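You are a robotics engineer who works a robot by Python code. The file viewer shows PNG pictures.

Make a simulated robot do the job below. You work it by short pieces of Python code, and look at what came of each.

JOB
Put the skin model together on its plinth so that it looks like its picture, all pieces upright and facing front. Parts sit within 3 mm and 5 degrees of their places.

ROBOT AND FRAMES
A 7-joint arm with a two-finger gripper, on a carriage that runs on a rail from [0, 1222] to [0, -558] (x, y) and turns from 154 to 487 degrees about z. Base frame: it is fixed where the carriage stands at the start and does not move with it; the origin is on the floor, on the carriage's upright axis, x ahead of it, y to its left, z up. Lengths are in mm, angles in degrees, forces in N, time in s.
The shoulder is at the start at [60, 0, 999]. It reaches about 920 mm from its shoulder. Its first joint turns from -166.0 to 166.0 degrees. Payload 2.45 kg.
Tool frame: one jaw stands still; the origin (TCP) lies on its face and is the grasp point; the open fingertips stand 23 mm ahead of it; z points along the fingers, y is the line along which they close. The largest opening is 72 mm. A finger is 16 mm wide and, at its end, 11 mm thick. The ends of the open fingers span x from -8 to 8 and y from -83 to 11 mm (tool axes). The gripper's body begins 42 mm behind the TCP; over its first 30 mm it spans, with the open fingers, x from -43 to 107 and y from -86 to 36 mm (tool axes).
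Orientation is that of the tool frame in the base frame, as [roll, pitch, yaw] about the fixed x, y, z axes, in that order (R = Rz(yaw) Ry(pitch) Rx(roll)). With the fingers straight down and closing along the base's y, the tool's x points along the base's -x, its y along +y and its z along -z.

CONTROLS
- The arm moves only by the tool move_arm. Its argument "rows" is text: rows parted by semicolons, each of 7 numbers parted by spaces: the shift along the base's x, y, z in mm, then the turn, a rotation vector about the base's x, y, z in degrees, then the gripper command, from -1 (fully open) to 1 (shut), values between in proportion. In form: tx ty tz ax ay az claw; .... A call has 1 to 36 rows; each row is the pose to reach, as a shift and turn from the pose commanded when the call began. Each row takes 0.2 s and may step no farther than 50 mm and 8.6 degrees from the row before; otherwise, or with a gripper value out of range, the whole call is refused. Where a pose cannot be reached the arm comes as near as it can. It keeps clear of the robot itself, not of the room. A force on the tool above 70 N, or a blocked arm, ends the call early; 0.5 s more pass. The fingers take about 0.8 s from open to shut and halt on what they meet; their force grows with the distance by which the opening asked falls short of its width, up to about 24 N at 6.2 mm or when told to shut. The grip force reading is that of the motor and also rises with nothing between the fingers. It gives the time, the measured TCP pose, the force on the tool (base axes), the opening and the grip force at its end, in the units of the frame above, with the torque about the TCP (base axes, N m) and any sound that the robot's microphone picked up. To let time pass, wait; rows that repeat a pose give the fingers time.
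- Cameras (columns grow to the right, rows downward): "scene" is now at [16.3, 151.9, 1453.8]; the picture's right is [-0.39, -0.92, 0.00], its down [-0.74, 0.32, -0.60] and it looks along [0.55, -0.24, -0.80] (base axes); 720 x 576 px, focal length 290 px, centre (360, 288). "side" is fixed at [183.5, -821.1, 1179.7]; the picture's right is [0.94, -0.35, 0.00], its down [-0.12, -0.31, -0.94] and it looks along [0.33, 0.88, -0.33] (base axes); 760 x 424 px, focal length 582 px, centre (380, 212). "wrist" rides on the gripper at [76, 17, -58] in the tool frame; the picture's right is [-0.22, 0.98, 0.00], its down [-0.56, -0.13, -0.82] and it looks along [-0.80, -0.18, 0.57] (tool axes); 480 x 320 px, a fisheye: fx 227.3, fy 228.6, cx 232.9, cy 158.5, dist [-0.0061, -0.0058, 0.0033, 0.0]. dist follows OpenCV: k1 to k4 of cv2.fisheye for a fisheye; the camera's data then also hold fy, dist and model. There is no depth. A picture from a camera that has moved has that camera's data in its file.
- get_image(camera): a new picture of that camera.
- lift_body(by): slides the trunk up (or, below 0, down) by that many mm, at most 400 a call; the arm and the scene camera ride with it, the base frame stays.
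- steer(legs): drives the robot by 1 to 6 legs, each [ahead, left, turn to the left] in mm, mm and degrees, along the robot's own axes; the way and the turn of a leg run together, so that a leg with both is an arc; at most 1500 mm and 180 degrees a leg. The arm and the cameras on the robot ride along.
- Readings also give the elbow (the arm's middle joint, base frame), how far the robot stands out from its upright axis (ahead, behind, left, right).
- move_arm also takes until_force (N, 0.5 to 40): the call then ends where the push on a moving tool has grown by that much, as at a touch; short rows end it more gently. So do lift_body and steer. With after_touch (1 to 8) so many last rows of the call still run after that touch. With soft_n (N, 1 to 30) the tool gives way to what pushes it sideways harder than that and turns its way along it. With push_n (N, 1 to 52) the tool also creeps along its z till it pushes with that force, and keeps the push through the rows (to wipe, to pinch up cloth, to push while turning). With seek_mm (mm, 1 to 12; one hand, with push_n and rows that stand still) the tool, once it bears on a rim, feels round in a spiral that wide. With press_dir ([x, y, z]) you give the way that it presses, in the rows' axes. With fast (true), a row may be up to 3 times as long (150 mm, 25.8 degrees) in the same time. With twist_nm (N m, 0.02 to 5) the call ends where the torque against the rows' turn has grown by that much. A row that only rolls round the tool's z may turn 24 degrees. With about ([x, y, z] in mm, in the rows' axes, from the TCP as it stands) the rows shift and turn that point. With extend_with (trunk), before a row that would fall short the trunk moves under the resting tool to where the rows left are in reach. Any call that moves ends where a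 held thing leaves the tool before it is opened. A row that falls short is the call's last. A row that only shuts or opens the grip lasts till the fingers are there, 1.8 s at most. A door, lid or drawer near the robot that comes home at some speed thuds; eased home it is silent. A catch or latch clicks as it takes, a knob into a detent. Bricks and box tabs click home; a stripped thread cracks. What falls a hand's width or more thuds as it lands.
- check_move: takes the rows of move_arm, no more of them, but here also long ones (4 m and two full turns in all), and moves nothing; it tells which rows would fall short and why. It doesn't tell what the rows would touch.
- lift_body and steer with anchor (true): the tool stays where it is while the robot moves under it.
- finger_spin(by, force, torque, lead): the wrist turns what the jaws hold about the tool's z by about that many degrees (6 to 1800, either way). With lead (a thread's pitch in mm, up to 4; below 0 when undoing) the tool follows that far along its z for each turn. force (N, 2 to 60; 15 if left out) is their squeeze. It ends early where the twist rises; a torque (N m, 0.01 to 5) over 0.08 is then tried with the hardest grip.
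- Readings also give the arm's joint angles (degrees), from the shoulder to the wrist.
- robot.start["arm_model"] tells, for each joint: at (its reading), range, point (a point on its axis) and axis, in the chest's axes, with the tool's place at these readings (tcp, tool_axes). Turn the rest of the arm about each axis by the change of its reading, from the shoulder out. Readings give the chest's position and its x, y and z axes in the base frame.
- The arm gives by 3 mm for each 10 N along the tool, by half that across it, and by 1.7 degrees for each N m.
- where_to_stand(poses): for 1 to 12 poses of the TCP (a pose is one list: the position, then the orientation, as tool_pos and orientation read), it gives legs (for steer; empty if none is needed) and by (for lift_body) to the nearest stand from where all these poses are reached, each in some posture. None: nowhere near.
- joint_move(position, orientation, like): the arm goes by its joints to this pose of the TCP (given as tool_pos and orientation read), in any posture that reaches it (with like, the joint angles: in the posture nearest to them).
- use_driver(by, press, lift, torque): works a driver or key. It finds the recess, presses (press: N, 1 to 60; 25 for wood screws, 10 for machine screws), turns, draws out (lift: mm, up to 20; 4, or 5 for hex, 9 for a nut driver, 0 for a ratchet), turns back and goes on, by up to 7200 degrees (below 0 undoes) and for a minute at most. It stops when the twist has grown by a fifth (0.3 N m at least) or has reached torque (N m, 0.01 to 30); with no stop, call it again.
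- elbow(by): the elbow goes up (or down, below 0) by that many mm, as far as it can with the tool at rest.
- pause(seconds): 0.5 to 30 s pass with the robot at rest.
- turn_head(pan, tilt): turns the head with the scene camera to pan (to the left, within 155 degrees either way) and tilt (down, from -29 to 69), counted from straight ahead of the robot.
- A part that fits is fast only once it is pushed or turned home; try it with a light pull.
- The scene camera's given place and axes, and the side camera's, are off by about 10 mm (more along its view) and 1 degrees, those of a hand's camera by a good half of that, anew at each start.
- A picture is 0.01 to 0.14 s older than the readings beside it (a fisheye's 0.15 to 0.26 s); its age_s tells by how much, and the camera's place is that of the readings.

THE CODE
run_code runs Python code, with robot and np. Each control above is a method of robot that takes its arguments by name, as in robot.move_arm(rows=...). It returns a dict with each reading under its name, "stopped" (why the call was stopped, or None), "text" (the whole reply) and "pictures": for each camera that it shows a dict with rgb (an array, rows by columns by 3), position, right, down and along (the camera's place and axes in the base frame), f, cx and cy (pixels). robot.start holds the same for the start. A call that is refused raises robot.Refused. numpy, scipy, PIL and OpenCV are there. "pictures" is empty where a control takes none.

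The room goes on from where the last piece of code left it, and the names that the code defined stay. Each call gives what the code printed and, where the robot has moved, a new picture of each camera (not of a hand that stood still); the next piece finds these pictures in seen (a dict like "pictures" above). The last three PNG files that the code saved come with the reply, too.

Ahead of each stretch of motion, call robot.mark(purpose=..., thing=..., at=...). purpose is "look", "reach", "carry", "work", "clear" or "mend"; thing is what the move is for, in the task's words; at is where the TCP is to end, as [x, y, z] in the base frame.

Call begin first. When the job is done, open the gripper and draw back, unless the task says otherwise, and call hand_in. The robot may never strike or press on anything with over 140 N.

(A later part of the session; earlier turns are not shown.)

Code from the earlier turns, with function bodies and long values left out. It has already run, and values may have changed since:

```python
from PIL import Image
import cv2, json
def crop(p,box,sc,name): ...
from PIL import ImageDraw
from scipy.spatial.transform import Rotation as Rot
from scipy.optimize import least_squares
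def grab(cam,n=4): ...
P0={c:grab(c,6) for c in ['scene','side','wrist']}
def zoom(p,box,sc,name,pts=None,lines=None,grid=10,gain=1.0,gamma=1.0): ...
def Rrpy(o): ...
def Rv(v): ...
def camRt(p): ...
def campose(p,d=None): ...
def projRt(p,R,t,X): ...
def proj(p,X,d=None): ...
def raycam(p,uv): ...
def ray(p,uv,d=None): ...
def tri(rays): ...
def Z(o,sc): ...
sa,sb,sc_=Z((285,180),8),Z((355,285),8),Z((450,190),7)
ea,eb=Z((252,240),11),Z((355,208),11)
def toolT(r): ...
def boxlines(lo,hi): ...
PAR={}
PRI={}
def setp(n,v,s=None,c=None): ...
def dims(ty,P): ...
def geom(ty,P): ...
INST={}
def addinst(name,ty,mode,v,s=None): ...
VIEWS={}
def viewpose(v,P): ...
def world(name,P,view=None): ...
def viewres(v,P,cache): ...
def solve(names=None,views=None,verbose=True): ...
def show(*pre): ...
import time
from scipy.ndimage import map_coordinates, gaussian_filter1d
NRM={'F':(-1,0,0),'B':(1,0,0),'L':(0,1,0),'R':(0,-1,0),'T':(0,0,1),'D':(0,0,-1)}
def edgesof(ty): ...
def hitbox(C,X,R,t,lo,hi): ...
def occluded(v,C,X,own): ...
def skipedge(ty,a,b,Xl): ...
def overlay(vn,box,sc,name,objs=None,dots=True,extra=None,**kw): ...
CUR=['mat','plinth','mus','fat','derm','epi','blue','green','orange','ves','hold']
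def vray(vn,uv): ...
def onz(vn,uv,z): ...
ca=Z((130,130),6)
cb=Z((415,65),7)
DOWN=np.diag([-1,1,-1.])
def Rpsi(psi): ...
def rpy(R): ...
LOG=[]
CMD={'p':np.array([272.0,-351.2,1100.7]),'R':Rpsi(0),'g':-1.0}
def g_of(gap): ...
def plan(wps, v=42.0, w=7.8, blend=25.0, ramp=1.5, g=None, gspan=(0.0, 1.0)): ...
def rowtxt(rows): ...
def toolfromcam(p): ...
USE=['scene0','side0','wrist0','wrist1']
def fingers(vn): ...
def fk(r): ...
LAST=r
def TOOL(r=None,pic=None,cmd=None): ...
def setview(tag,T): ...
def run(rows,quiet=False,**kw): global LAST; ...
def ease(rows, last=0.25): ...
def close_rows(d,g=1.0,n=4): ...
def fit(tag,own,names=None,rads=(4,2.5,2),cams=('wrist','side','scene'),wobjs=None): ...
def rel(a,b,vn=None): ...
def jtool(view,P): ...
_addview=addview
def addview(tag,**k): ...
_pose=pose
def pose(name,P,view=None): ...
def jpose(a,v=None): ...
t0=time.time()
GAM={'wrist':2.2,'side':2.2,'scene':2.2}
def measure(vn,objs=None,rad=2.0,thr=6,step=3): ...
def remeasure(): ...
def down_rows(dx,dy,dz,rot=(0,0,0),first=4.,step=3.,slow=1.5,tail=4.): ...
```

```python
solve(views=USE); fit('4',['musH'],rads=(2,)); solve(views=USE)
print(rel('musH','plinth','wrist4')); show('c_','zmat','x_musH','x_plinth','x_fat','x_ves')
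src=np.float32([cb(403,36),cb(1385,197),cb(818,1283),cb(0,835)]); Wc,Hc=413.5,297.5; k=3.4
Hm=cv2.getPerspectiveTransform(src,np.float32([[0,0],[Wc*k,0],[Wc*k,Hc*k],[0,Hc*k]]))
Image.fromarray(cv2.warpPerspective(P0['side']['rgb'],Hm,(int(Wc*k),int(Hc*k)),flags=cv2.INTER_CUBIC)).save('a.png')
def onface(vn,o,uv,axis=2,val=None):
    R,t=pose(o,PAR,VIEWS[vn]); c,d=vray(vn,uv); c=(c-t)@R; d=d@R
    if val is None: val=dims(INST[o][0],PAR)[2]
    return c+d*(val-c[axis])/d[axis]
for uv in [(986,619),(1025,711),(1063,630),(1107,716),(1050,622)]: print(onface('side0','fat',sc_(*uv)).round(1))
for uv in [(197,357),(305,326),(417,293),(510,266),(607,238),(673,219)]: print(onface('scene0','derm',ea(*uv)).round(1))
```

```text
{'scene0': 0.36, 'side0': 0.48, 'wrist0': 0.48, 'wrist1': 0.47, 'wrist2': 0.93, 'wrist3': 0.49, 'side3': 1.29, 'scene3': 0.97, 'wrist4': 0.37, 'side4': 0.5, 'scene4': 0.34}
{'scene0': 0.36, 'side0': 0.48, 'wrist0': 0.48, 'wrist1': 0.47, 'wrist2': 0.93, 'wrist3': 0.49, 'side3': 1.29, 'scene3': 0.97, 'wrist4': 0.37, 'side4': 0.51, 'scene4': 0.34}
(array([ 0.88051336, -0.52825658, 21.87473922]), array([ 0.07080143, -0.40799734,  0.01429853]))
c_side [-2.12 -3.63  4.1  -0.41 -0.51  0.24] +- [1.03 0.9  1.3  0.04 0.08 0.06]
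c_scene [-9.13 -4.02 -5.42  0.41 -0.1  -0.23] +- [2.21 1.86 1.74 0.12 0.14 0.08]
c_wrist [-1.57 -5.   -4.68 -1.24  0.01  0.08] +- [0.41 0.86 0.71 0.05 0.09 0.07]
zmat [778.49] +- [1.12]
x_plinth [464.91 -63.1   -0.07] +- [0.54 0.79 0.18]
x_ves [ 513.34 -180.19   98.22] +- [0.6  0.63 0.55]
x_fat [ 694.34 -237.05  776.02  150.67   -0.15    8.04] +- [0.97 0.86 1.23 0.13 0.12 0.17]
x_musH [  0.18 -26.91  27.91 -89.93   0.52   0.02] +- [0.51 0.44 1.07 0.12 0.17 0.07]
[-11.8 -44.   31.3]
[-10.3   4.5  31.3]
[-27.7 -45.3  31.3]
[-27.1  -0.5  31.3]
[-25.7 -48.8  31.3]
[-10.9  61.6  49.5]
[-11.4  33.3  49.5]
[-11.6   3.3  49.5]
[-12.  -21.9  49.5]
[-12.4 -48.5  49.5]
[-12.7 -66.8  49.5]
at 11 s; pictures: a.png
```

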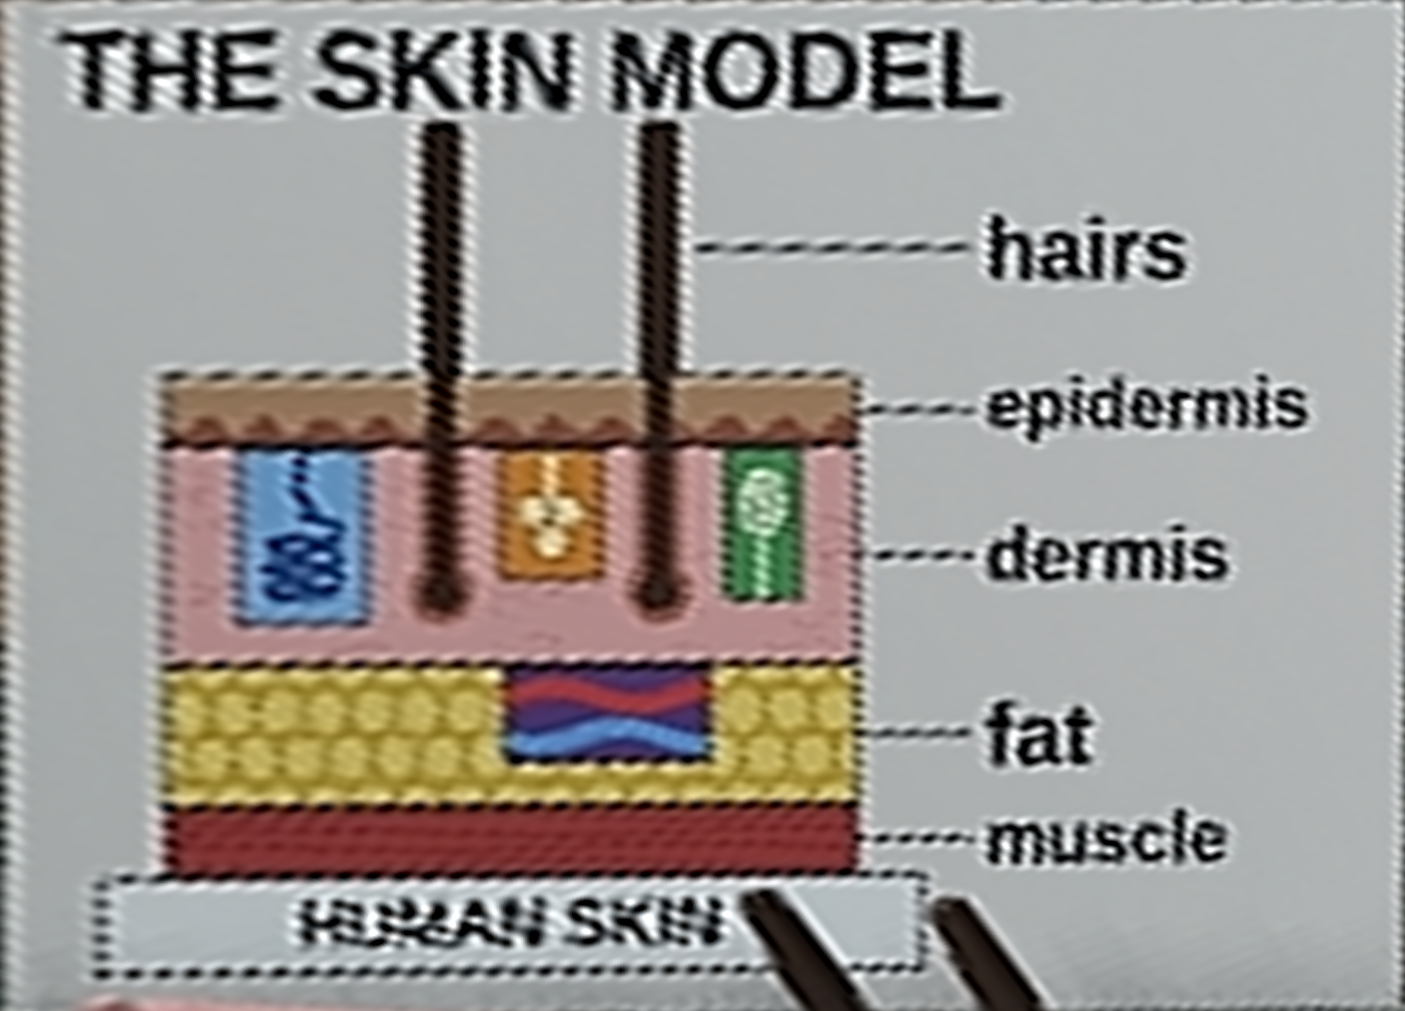

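```python
PRI['d_layer']=(np.array([55.,160]),np.array([1,.15]))
for n,h in dict(mus=16,fat=32,derm=50,epi=16).items(): PRI['h_'+n]=(np.array([h-.2]),np.array([.3]))
Rm,tm=jpose('musH',VIEWS['wrist4'])
addinst('musP','mus','free',[*tm,0,0,0],[1,1,1,.5,.1,.1])
def tcp_for(o,local,psi):
    R,t=jpose(o); return t+R@np.array(local,float),R@Rpsi(psi)
pg,Rg=tcp_for('fat',[27.4+7,11,28],-90)
p0=CMD['p'].copy()
robot.mark(purpose='clear',thing='muscle layer',at=(p0+[-3,0,45]).round(1).tolist())
r=run([[0,0,0,0,0,0,g_of(66)]])
CUR[CUR.index('musH')]='musP'
robot.mark(purpose='reach',thing='fat layer',at=pg.round(1).tolist())
hov=pg-Rg[:,2]*52
rows=ease(plan([(p0+[-3,0,3],None),(p0+[-3,0,62],None),(pg-Rg[:,2]*85,Rg),(hov,None)],blend=[2,30,25],g=-1))
r=run(rows); addview('5')
fit('5',['musP']); measure('wrist5'); solve(views=USE); measure('wrist5'); solve(views=USE)
show('c_','zmat','x_musP','x_plinth','x_fat','j_5','h_','d_layer')
overlay('wrist5',(0,0,480,320),3,'a.png',grid=0,gamma=.8)
overlay('side5',(320,200,470,330),9,'b.png',grid=0,objs=['musP','plinth'],gamma=.7)
```

```text
1 rows; cmd [438.9 -63.4 828.6] [180.    0.1 -90.2] | est [438.26 -63.36 828.48] [179.93   0.14 -90.19] | stopped None
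  clock: 12.0 | tool_pos: [437.9, -64.0, 827.2] | orientation: [179.9, 0.2, -90.2] | ft_force: [-0.8, -0.1, 0.1] | mean force: [-0.89, 0.21, -0.22] | moment: [0.05, 0.0, 0.0] | finger_gap: 65.5 | grip_force: 0.0 | joint angles: [14.7, 34.6, 6.3, 130.3, -17.5, 18.1, -91.4] | joints allow a turn about the tool's z of: [360.0, -120.0] | chest position: [0.4, 0.2, 999.9]
12 rows; cmd [ 670.5 -229.6  860.2] [ 173.1   -4.1 -119.1] | est [ 669.23 -228.79  858.16] [ 173.01   -4.37 -118.92] | stopped None
  clock: 14.7 | tool_pos: [669.8, -230.3, 856.7] | orientation: [173.0, -4.4, -118.9] | ft_force: [-0.3, 0.0, -0.1] | moment: [-0.01, 0.02, -0.02] | finger_gap: 71.9 | grip_force: 0.1 | joint angles: [20.1, 60.9, 0.9, 58.5, -27.3, 80.8, -101.6] | joints allow a turn about the tool's z of: [350.0, -80.0] | chest position: [0.3, 0.2, 999.9]
{'scene0': 0.37, 'side0': 0.48, 'wrist0': 0.49, 'wrist1': 0.47, 'wrist2': 0.93, 'wrist3': 0.51, 'side3': 1.33, 'scene3': 0.98, 'wrist4': 0.37, 'side4': 0.5, 'scene4': 0.36, 'wrist5': 0.67, 'side5': 0.5, 'scene5': 0.8}
{'scene0': 0.37, 'side0': 0.48, 'wrist0': 0.49, 'wrist1': 0.47, 'wrist2': 0.93, 'wrist3': 0.5, 'side3': 1.33, 'scene3': 0.98, 'wrist4': 0.37, 'side4': 0.5, 'scene4': 0.36, 'wrist5': 0.68, 'side5': 0.5, 'scene5': 0.8}
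c_side [-1.3  -3.77  3.34 -0.41 -0.57  0.2 ] +- [0.8  0.76 0.71 0.03 0.06 0.05]
c_scene [-8.94 -3.63 -6.38  0.42 -0.17 -0.29] +- [2.06 1.66 1.28 0.11 0.13 0.06]
c_wrist [-1.93 -4.8  -4.63 -1.23  0.12  0.09] +- [0.32 0.59 0.54 0.04 0.06 0.05]
zmat [778.11] +- [0.69]
d_layer [ 54.92 159.97] +- [0.07 0.13]
h_mus [15.65] +- [0.09]
h_fat [31.5] +- [0.13]
h_derm [49.69] +- [0.16]
h_epi [15.88] +- [0.17]
x_plinth [465.25 -62.07   0.06] +- [0.39 0.58 0.15]
x_fat [ 695.52 -235.93  775.3   150.71   -0.14    8.13] +- [0.42 0.51 0.72 0.09 0.09 0.13]
x_musP [465.95 -63.04 800.14   0.06   0.05   0.01] +- [0.38 0.49 0.68 0.14 0.07 0.1 ]
j_5 [-0.01 -0.19  0.43  0.04  0.05 -0.02] +- [0.24 0.25 0.22 0.04 0.04 0.04]
at 15 s; pictures: scene, wrist, side, a.png, b.png
```

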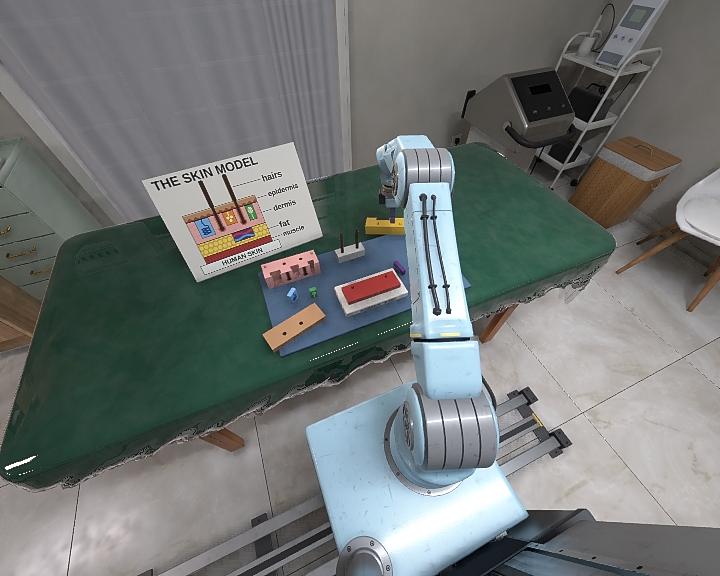

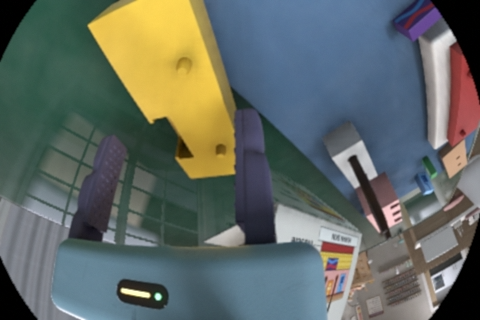

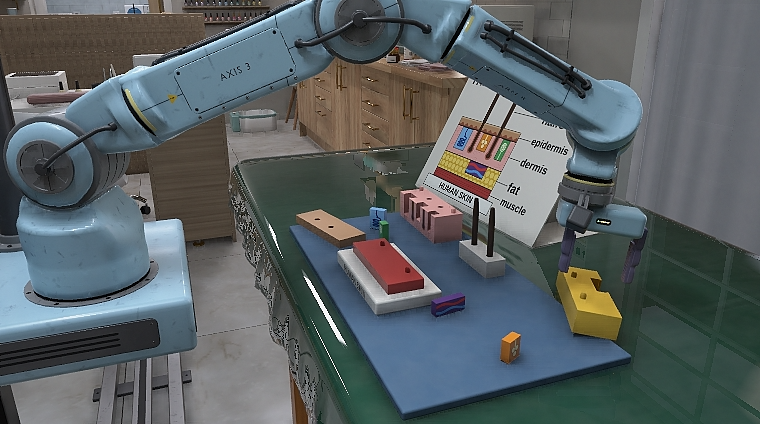

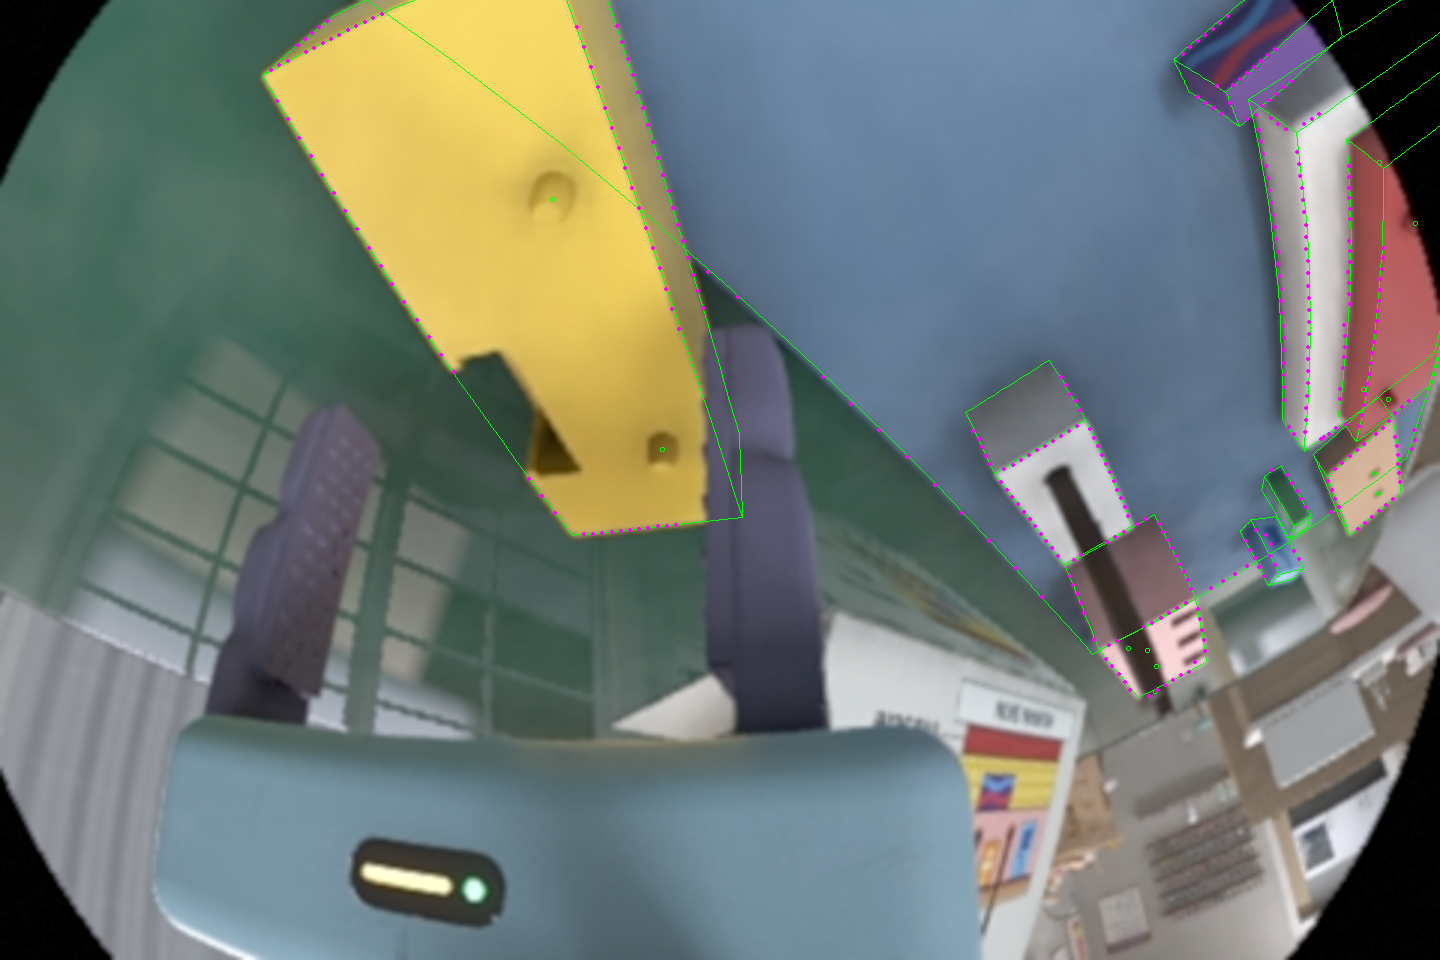

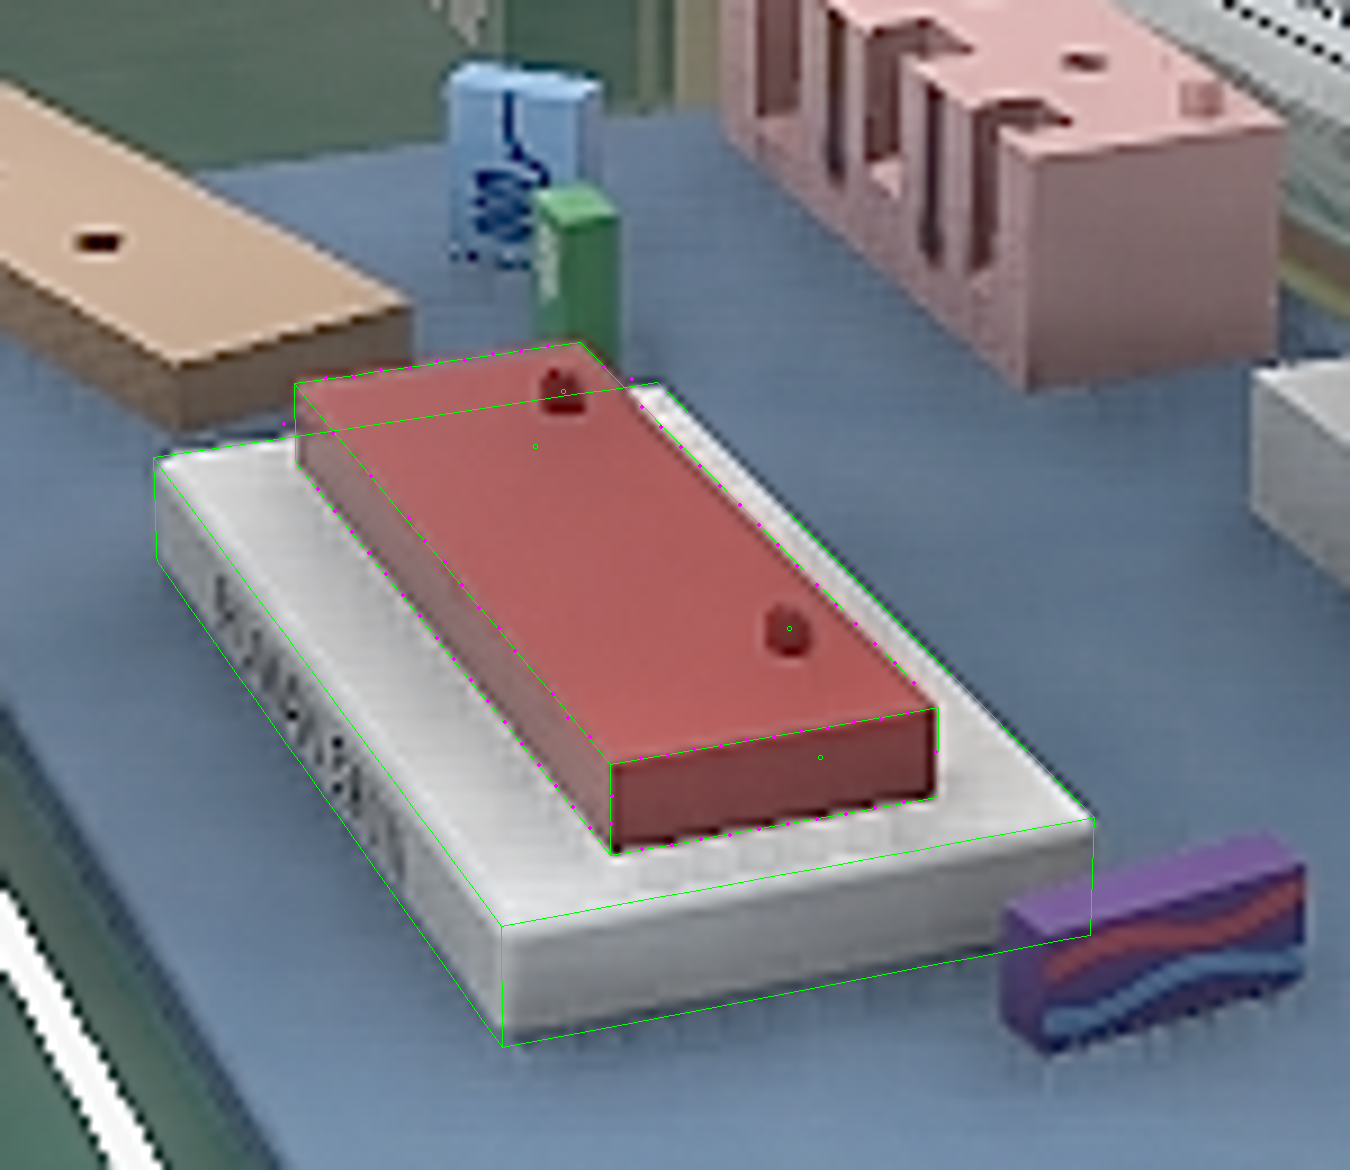

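```python
def run(rows,quiet=False,**kw):
    global LAST
    rows=np.array(rows,float); r=robot.move_arm(rows=rowtxt(rows),**kw); LAST=r; T=TOOL(r); end=rows[-1]
    if r['stopped']:
        pl=np.vstack([np.r_[np.zeros(6),CMD['g']],rows]); pl=np.concatenate([np.linspace(a,b,50) for a,b in zip(pl[:-1],pl[1:])])
        end=pl[np.argmin(np.linalg.norm(pl[:,:3]+CMD['p']-T[1],axis=1))]
    CMD['p']=CMD['p']+end[:3]; CMD['R']=Rv(end[3:6])@CMD['R']; CMD['g']=end[6]
    LOG.append((dict(CMD),T,{k:v for k,v in r.items() if k!='pictures'}))
    if not quiet:
        print(len(rows),'rows; cmd',CMD['p'].round(1),rpy(CMD['R']).round(1),'| est',T[1].round(2),rpy(T[0]).round(2))
        print('  '+' | '.join(l for l in r['text'].split('\n') if not l.startswith(('stands out','chest axes','head pan','robot x','trunk','elbow'))))
    return r
def sync(tag):
    # take the pose measured by joints and pictures as the origin of the next rows
    R,t=jtool(VIEWS['wrist'+tag],PAR); print('sync',(t-CMD['p']).round(2),np.degrees(Rot.from_matrix(R@CMD['R'].T).as_rotvec()).round(2)); CMD['R'],CMD['p']=R,t
def rowto(p,R=None,g=None):
    return np.r_[p-CMD['p'],np.zeros(3) if R is None else np.degrees(Rot.from_matrix(R@CMD['R'].T).as_rotvec()),CMD['g'] if g is None else g]
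sync('5')
p1,Rg=tcp_for('fat',[27.4+4,11,29.5],-90); p2,_=tcp_for('fat',[27.4+1,11,29],-90); p3,_=tcp_for('fat',[27.3,11,29],-90)
rows=np.vstack([plan([(p1,Rg)],v=20),rowto(p2,Rg,g_of(65)),rowto(p3,Rg,g_of(57)),rowto(p3,Rg,1)])
r=run(rows)
def tohand(o,name):
    Ro,to=jpose(o); R,t=TOOL(LAST,None,CMD['p']); M=R.T@Ro
    f=lambda x:(Rv([x[1],x[2],0])@DOWN@Rv([0,0,x[0]])-M).ravel()
    N=DOWN@M; x=least_squares(f,[np.degrees(np.arctan2(N[1,0],N[0,0])),0,0]).x
    addinst(name,INST[o][0],'hand',[*((to-t)@R),*x],[1,1.5,1,1.5,1,1.5]); CUR[CUR.index(o)]=name; print(name,PAR['x_'+name].round(2))
tohand('fat','fatH'); addview('6'); fit('6',['fatH']); show('x_fatH','j_6')
overlay('wrist6',(0,0,480,320),3,'a.png',grid=0)
zoom(VIEWS['wrist6'],(90,140,230,250),10,'b.png');
```

```text
sync [-1.28  0.59 -1.57] [-0.21  0.23  0.13]
7 rows; cmd [ 670.7 -232.1  808.1] [ 173.    -4.1 -119. ] | est [ 671.83 -231.47  809.07] [ 172.88   -3.85 -118.87]
  clock: 16.9 | tool_pos: [671.6, -231.4, 809.0] | orientation: [172.9, -3.8, -118.9] | ft_force: [-0.1, 0.1, -0.2] | moment: [0.01, 0.02, -0.04] | finger_gap: 54.8 | grip_force: 23.7 | joint angles: [20.7, 65.5, 1.6, 57.5, -26.0, 76.3, -100.1] | joints allow a turn about the tool's z of: [350.0, -80.0] | chest position: [0.4, 0.2, 999.9]
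fatH [ -9.78 -26.83  30.1   89.8    0.07   0.22]
x_fatH [-10.1  -27.29  29.83  89.98  -0.03   0.09] +- [0.04 0.09 0.08 0.06 0.09 0.05]
j_6 [ 0.55 -0.57 -0.36 -0.05  0.    0.02] +- [0.11 0.14 0.12 0.03 0.04 0.03]
at 17 s; pictures: scene, wrist, side, a.png, b.png
```

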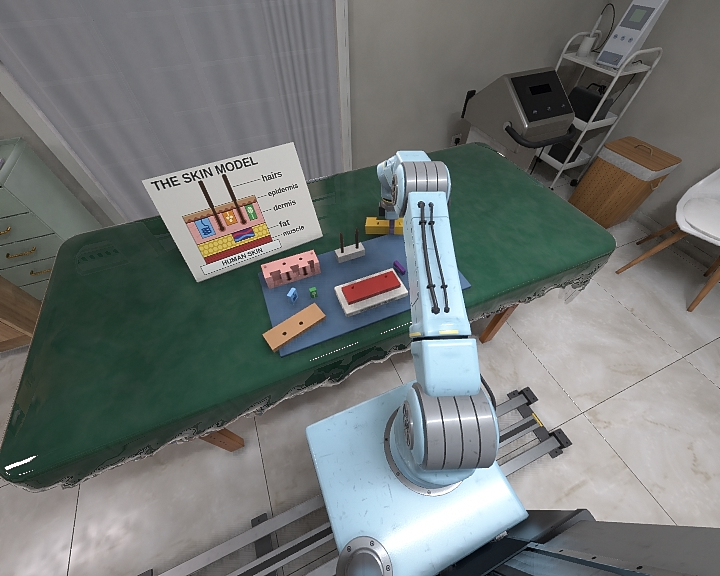

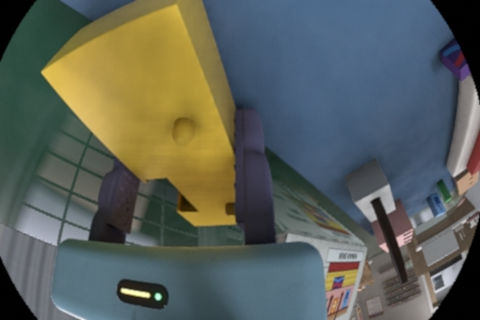

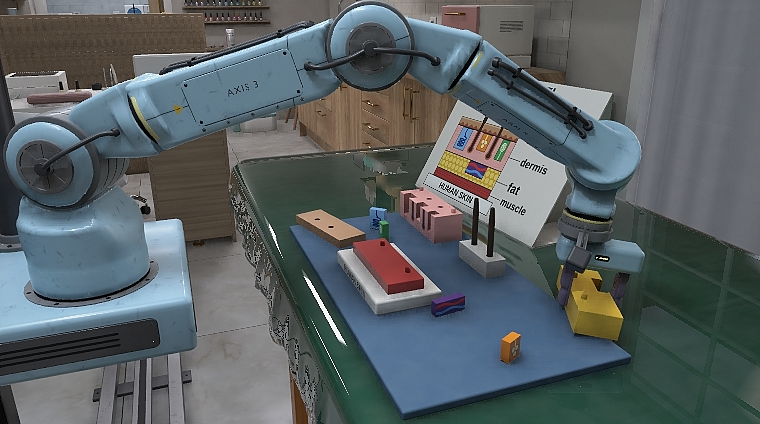

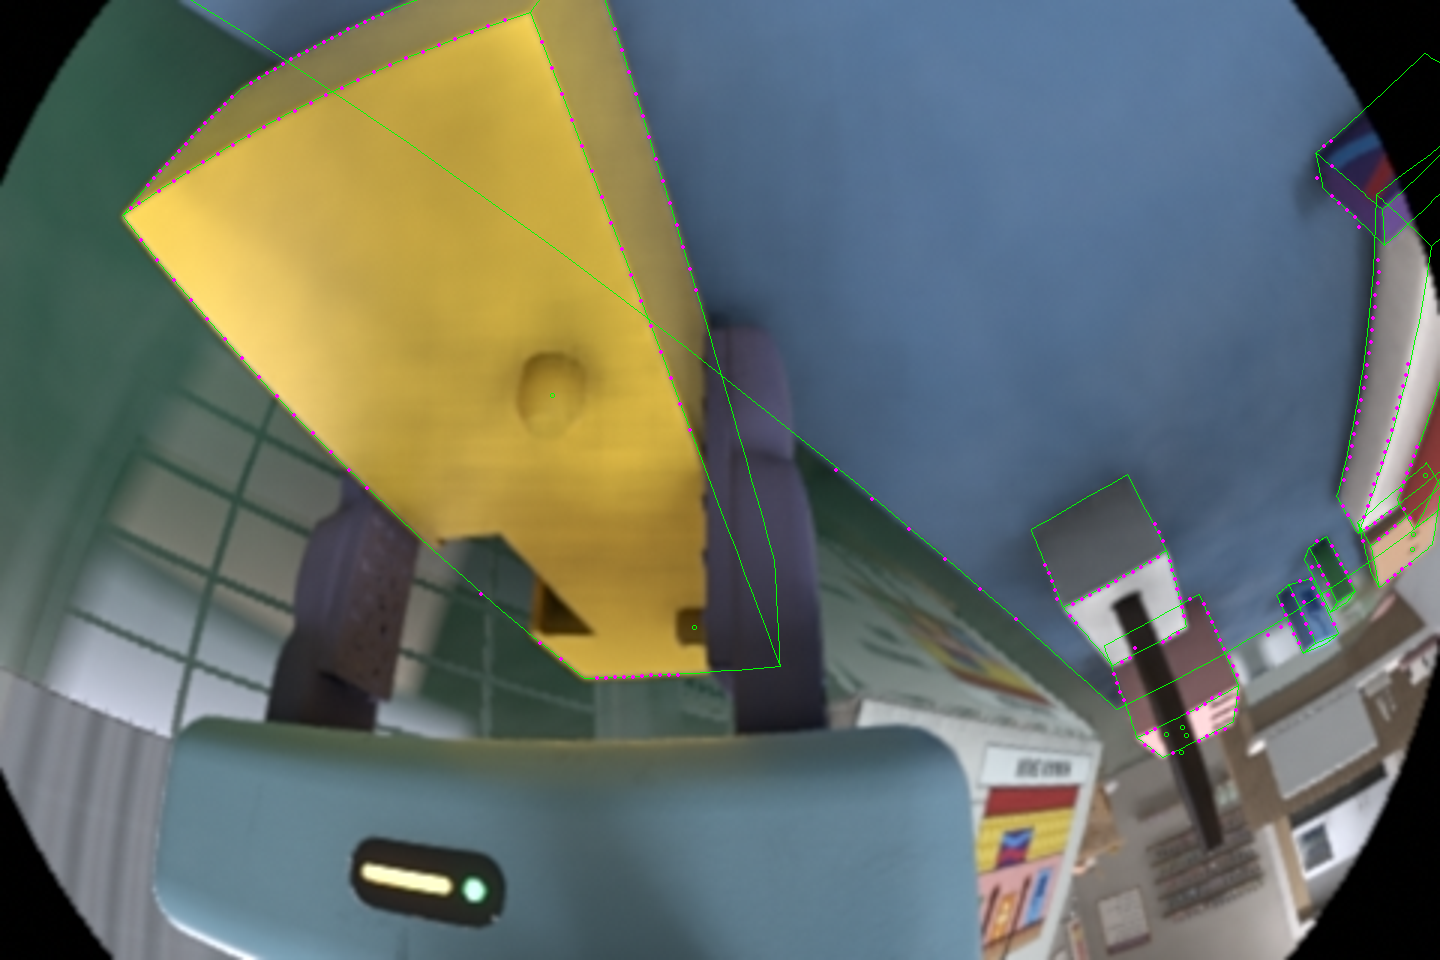

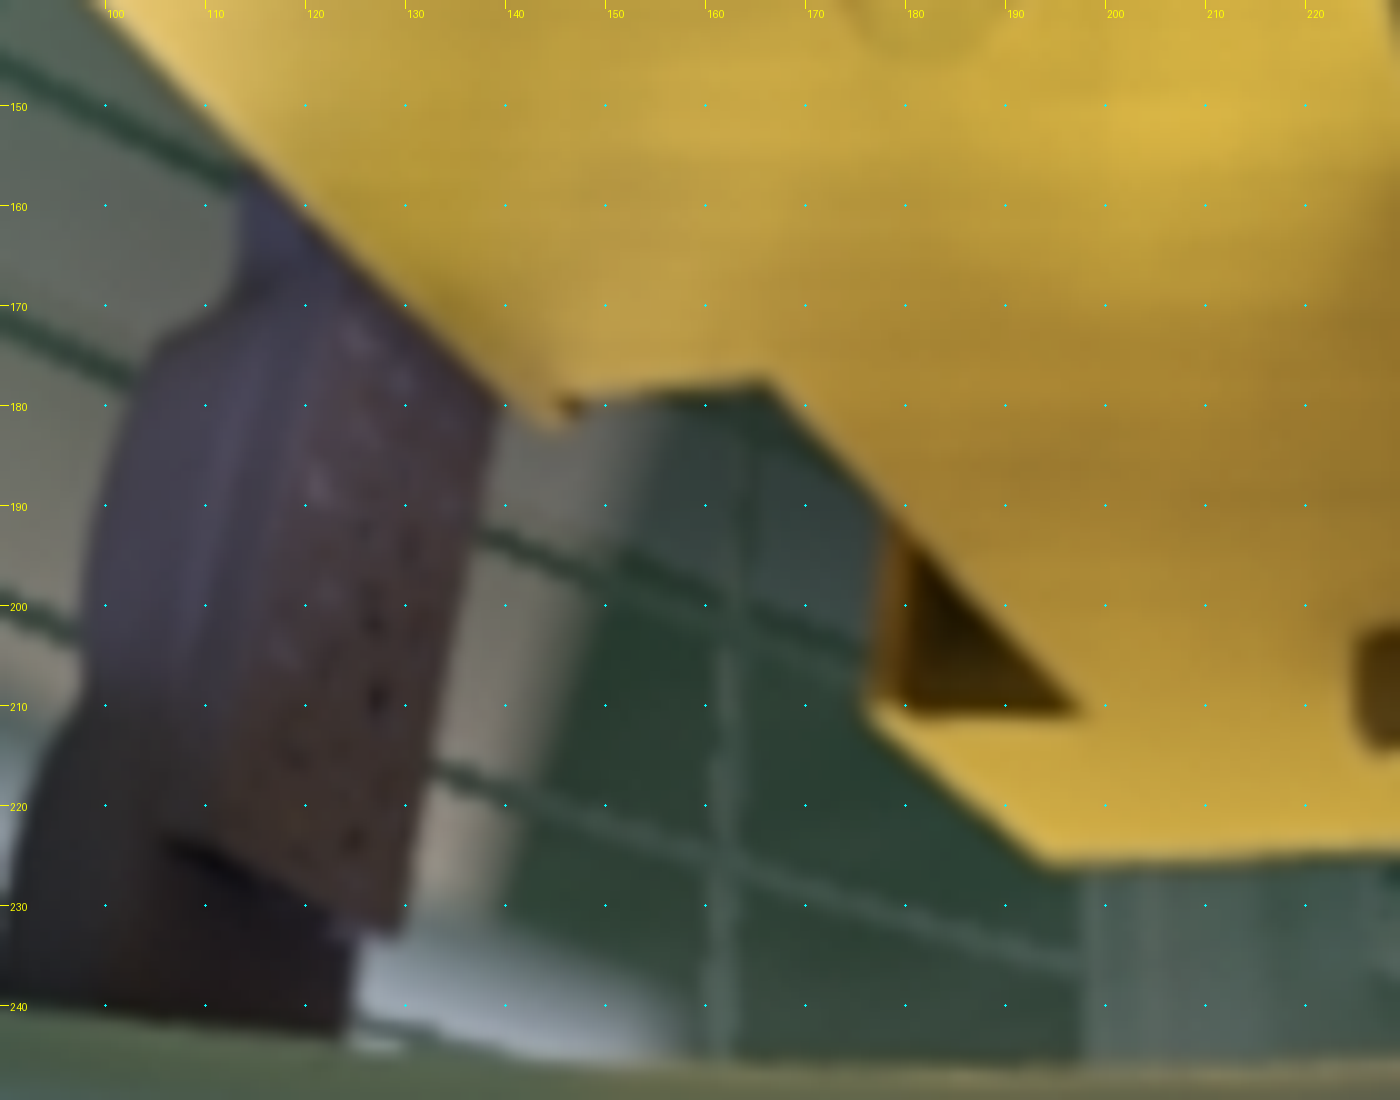

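```python
sync('6')
def ortho(vn,o,name,xr,yr,sc=10,z=None,marks=None,gamma=1.):
    v=VIEWS[vn]; R,t=viewpose(v,PAR); Ro,to=jpose(o,v); z=dims(INST[o][0],PAR)[2] if z is None else z
    ys=yr[1]-np.arange(int((yr[1]-yr[0])*sc))/sc; xs=xr[1]-np.arange(int((xr[1]-xr[0])*sc))/sc
    Yg,Xg=np.meshgrid(ys,xs); uv=projRt(v,R,t,np.c_[Xg.ravel(),Yg.ravel(),np.full(Xg.size,z)]@Ro.T+to).reshape(*Xg.shape,2).astype(np.float32)
    a=cv2.remap(v['rgb'],uv[...,0],uv[...,1],cv2.INTER_CUBIC); im=Image.fromarray((255*(a/255.)**gamma).astype(np.uint8)); d=ImageDraw.Draw(im)
    T=lambda x,y:((yr[1]-y)*sc,(xr[1]-x)*sc)
    for y in range(int(np.ceil(yr[0]/5))*5,int(yr[1])+1,5):
        if y%10==0: d.text((T(0,y)[0]+2,0),str(y),fill=(0,255,255))
        for x in range(int(np.ceil(xr[0]/5))*5,int(xr[1])+1,5):
            u,w=T(x,y); d.point([(u,w),(u+1,w),(u-1,w),(u,w+1),(u,w-1)],fill=(0,255,255))
    for x in range(int(np.ceil(xr[0]/10))*10,int(xr[1])+1,10): d.text((0,T(x,0)[1]-5),str(x),fill=(0,255,255))
    for l in marks or []: d.line([T(*q) for q in l],fill=(255,0,0))
    if name: im.save(name)
    return im
def stack(ims,name):
    W=max(i.width for i in ims); o=Image.new('RGB',(W,sum(i.height+4 for i in ims))); y=0
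    for i in ims: o.paste(i,(0,y)); y+=i.height+4
    o.save(name)
HAIRS={'L':tri([vray('scene0',Z((250,200),6)(546,195)),vray('side0',sc_(185,56))])[0],'R':tri([vray('scene0',eb(23,222)),vray('side0',sc_(299,120))])[0]}; print(HAIRS)
CARD=np.array([tri([vray('scene0',a),vray('side0',b)])[0] for a,b in [(ca(1160,635),cb(818,1283)),(ca(405,914),cb(0,835)),(ca(980,70),cb(1385,197))]])
def surf(lo,hi,st=5):
    g=np.stack(np.meshgrid(*[np.linspace(a,b,max(2,int((b-a)/st)+1)) for a,b in zip(lo,hi)]),-1).reshape(-1,3)
    return g[(np.isclose(g,lo)|np.isclose(g,hi)).any(1)]
def clearance(rows,held=None,gap=None):
    pl=np.vstack([np.r_[np.zeros(6),CMD['g']],rows]); pl=np.concatenate([np.linspace(a,b,5)[1:] for a,b in zip(pl[:-1],pl[1:])])
    body=np.vstack([surf([-43,-88,-75],[43,40,-42],8),surf([40,-5,-100],[107,40,-42],8),surf([-62,-62,-260],[62,62,-120],15)])
    obs={}
    for o in CUR:
        if INST[o][1]=='hand' or o=='mat': continue
        D,W,H=dims(INST[o][0],PAR); R,t=jpose(o); obs[o]=(R,t+R@[0,0,H/2],np.array([D,W,H])/2)
        if 'p_'+INST[o][0] in PAR:
            for k in('pL','pR'): obs[o+k]=(R,t+R@geom(INST[o][0],PAR)[k],np.array([4,4,6.]))
    for k,h in HAIRS.items(): obs['hair'+k]=(np.eye(3),h-[0,0,50],np.array([4,4,50.]))
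    a=CARD[1]-CARD[0];b=CARD[2]-CARD[0];n=np.cross(a,b); obs['card']=(np.stack([x/np.linalg.norm(x) for x in(a,b,n)],1),CARD[0]+(a+b)/2,np.array([np.linalg.norm(a)/2,np.linalg.norm(b)/2,2]))
    hp=np.zeros((0,3))
    if held:
        v=PAR['x_'+held]; D,W,H=dims(INST[held][0],PAR); hp=surf([-D/2,-W/2,0],[D/2,W/2,H])@(Rv([v[4],v[5],0])@DOWN@Rv([0,0,v[3]])).T+v[:3]
    best={}
    for i,q in enumerate(pl):
        g=gap if gap is not None else (LAST['finger_gap'] if held else (1-q[6])*36)
        X=np.vstack([body,hp,surf([-8,0,-42],[8,11,23],4),surf([-8,-g-11,-42],[8,-g,23],4),surf([-9,0,-42],[9,16,0],8),surf([-9,-g-16,-42],[9,-g,0],8)])@(Rv(q[3:6])@CMD['R']).T+CMD['p']+q[:3]
        for o,(R,c,h) in obs.items():
            d=np.linalg.norm(np.maximum(np.abs((X-c)@R)-h,0),axis=1).min()
            if d<best.get(o,(1e9,))[0]: best[o]=(round(float(d),1),round((i+1)/4,2))
    print('clearance',{k:v for k,v in best.items() if v[0]<30}); return best
def tool_for(held,Ro,to):
    v=PAR['x_'+held]; R=Ro@(Rv([v[4],v[5],0])@DOWN@Rv([0,0,v[3]])).T; return to-R@v[:3],R
Rm,tm=jpose('musP'); pt,Rt=tool_for('fatH',Rv([0,0,PAR['x_musP'][3]]),tm+[0,0,16]); print(pt,rpy(Rt))
p0=CMD['p'].copy()
rows=ease(plan([(p0+[0,0,72],Rv([0,-3,-3])@CMD['R']),(pt+[0,0,36],Rt),(pt+[0,0,15],Rt)],blend=[35,16],v=38))
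b=clearance(rows,'fatH')
stack([ortho('wrist5','fat',None,(-35,25),(-70,50)),ortho('wrist6','fatH',None,(-35,25),(-70,50))],'a.png')
```

```text
sync [1.66 0.05 0.58] [ 0.2  -0.04  0.19]
{'L': array([630.39419178, -37.91247624, 886.08618348]), 'R': array([629.93952776, -88.41889005, 886.63145745])}
[493.24370547 -52.85316017 845.94257245] [-179.97390025    0.09445801   90.08330063]
clearance {'plinthpL': (22.7, 24.0), 'plinthpR': (22.7, 24.0), 'musP': (15.3, 24.0), 'musPpL': (5.7, 24.0), 'musPpR': (5.8, 24.0)}
at 17 s; pictures: a.png
```

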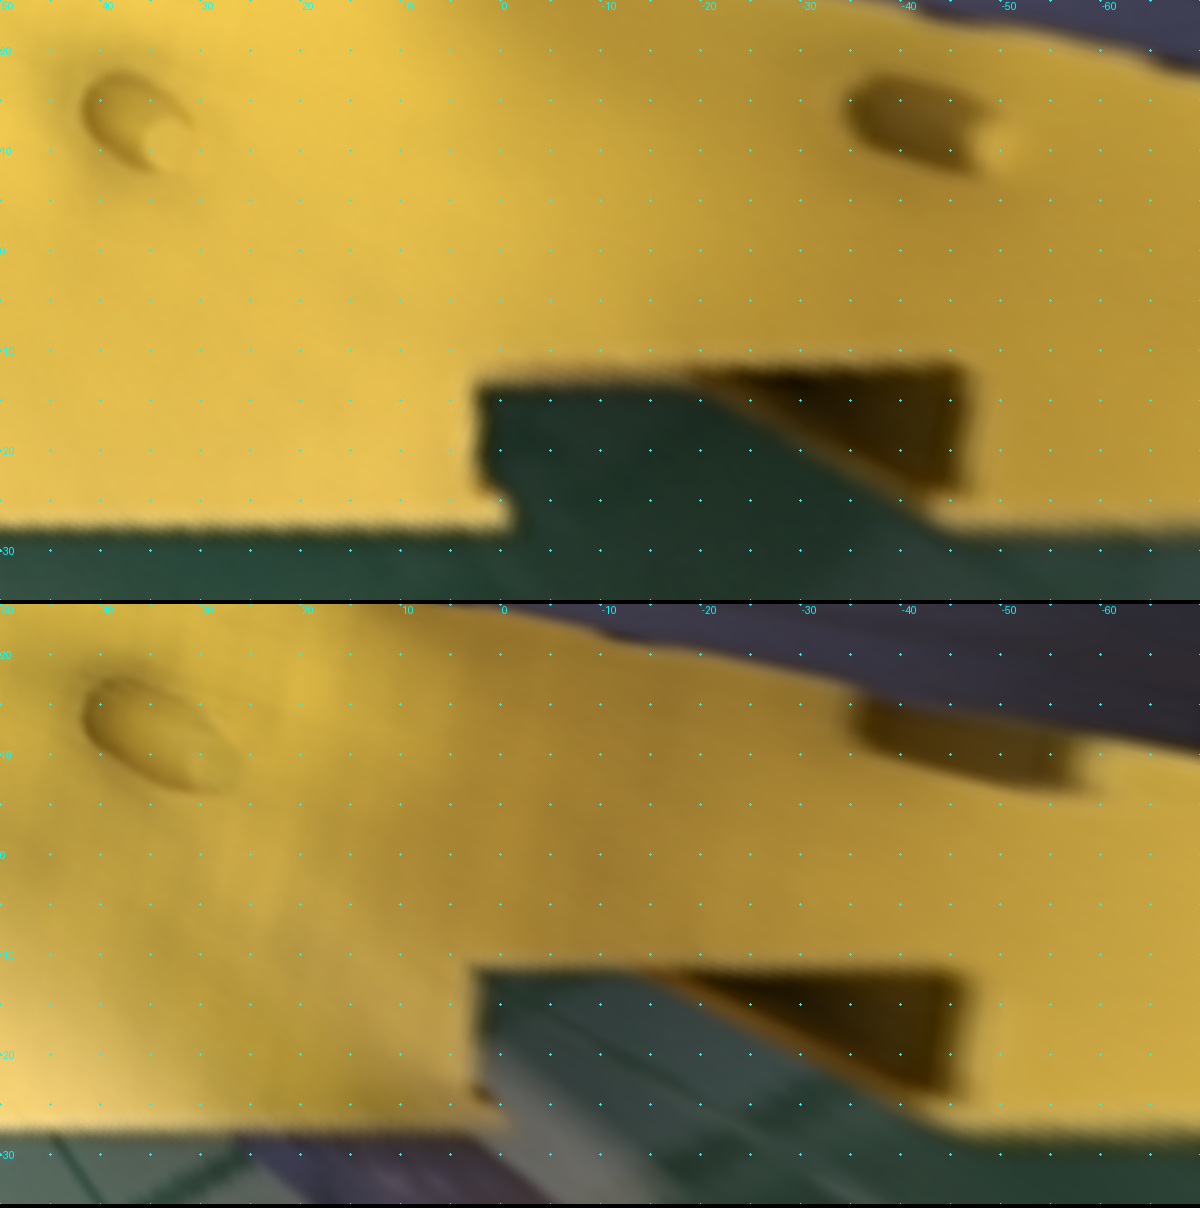

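```python
print(robot.check_move(rows=rowtxt(rows))['text'])
robot.mark(purpose='carry',thing='fat layer',at=pt.round(1).tolist())
r=run(rows); addview('7')
fit('7',['fatH']); show('x_fatH','j_7'); print(rel('fatH','musP','wrist7'))
solve(views=USE); fit('7',['fatH'],rads=(2,)); solve(views=USE)
show('c_','zmat','x_musP','x_fatH','j_7'); print(rel('fatH','musP','wrist7')); print(jtool(VIEWS['wrist7'],PAR)[1]-CMD['p'])
overlay('wrist7',(0,0,480,320),3,'a.png',grid=0)
overlay('side7',(320,190,470,320),9,'b.png',grid=0,objs=['musP','fatH'],gamma=.8)
```

```text
every row is in reach
24 rows; cmd [493.2 -52.9 860.9] [-180.     0.1   90.1] | est [492.13 -52.65 861.12] [-179.93    0.14   90.23]
  clock: 21.9 | tool_pos: [491.3, -52.3, 859.9] | orientation: [-179.9, 0.2, 90.2] | ft_force: [0.5, -0.1, -1.9] | moment: [0.03, -0.04, 0.03] | finger_gap: 54.8 | grip_force: 24.0 | joint angles: [-20.2, 39.0, -35.9, 119.9, 30.9, 39.4, 34.6] | joints allow a turn about the tool's z of: [230.0, -290.0] | chest position: [0.4, 0.2, 999.8]
x_fatH [-10.01 -27.43  30.27  89.91  -0.06   0.37] +- [0.04 0.08 0.1  0.05 0.1  0.07]
j_7 [-0.28 -0.34  0.82 -0.12 -0.07 -0.02] +- [0.06 0.15 0.13 0.04 0.04 0.04]
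(array([-1.10837889, -0.24035537, 31.52259131]), array([ 0.06532869, -0.05980774,  0.06289545]))
{'scene0': 0.38, 'side0': 0.49, 'wrist0': 0.5, 'wrist1': 0.47, 'wrist2': 0.94, 'wrist3': 0.5, 'side3': 1.36, 'scene3': 0.97, 'wrist4': 0.37, 'side4': 0.5, 'scene4': 0.35, 'wrist5': 0.69, 'side5': 0.53, 'scene5': 0.75, 'wrist6': 0.68, 'side6': 0.76, 'scene6': 0.57, 'wrist7': 0.52, 'side7': 1.07, 'scene7': 1.88}
{'scene0': 0.38, 'side0': 0.49, 'wrist0': 0.5, 'wrist1': 0.47, 'wrist2': 0.94, 'wrist3': 0.51, 'side3': 1.36, 'scene3': 0.97, 'wrist4': 0.37, 'side4': 0.5, 'scene4': 0.35, 'wrist5': 0.69, 'side5': 0.53, 'scene5': 0.75, 'wrist6': 0.68, 'side6': 0.76, 'scene6': 0.57, 'wrist7': 0.4, 'side7': 1.07, 'scene7': 1.59}
c_side [-1.07 -3.71  4.   -0.4  -0.58  0.22] +- [0.71 0.68 0.62 0.03 0.05 0.04]
c_scene [-7.72 -5.67 -6.85  0.29 -0.27 -0.3 ] +- [1.75 1.41 1.17 0.09 0.11 0.05]
c_wrist [-2.17 -4.55 -4.34 -1.22  0.16  0.13] +- [0.19 0.47 0.38 0.03 0.04 0.04]
zmat [778.1] +- [0.56]
x_musP [466.   -63.32 800.31   0.1    0.04   0.04] +- [0.19 0.32 0.56 0.11 0.07 0.09]
x_fatH [-10.43 -27.56  30.04  89.95  -0.1    0.15] +- [0.19 0.17 0.56 0.06 0.08 0.05]
j_7 [-0.1  -0.03  0.51 -0.08 -0.07 -0.01] +- [0.27 0.28 0.18 0.04 0.05 0.04]
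(array([-1.12833388, -0.05812003, 31.24781715]), array([-0.10271561, -0.13555861,  0.06567424]))
[-0.82232005  0.09779624  0.62267386]
at 22 s; pictures: scene, wrist, side, a.png, b.png
```

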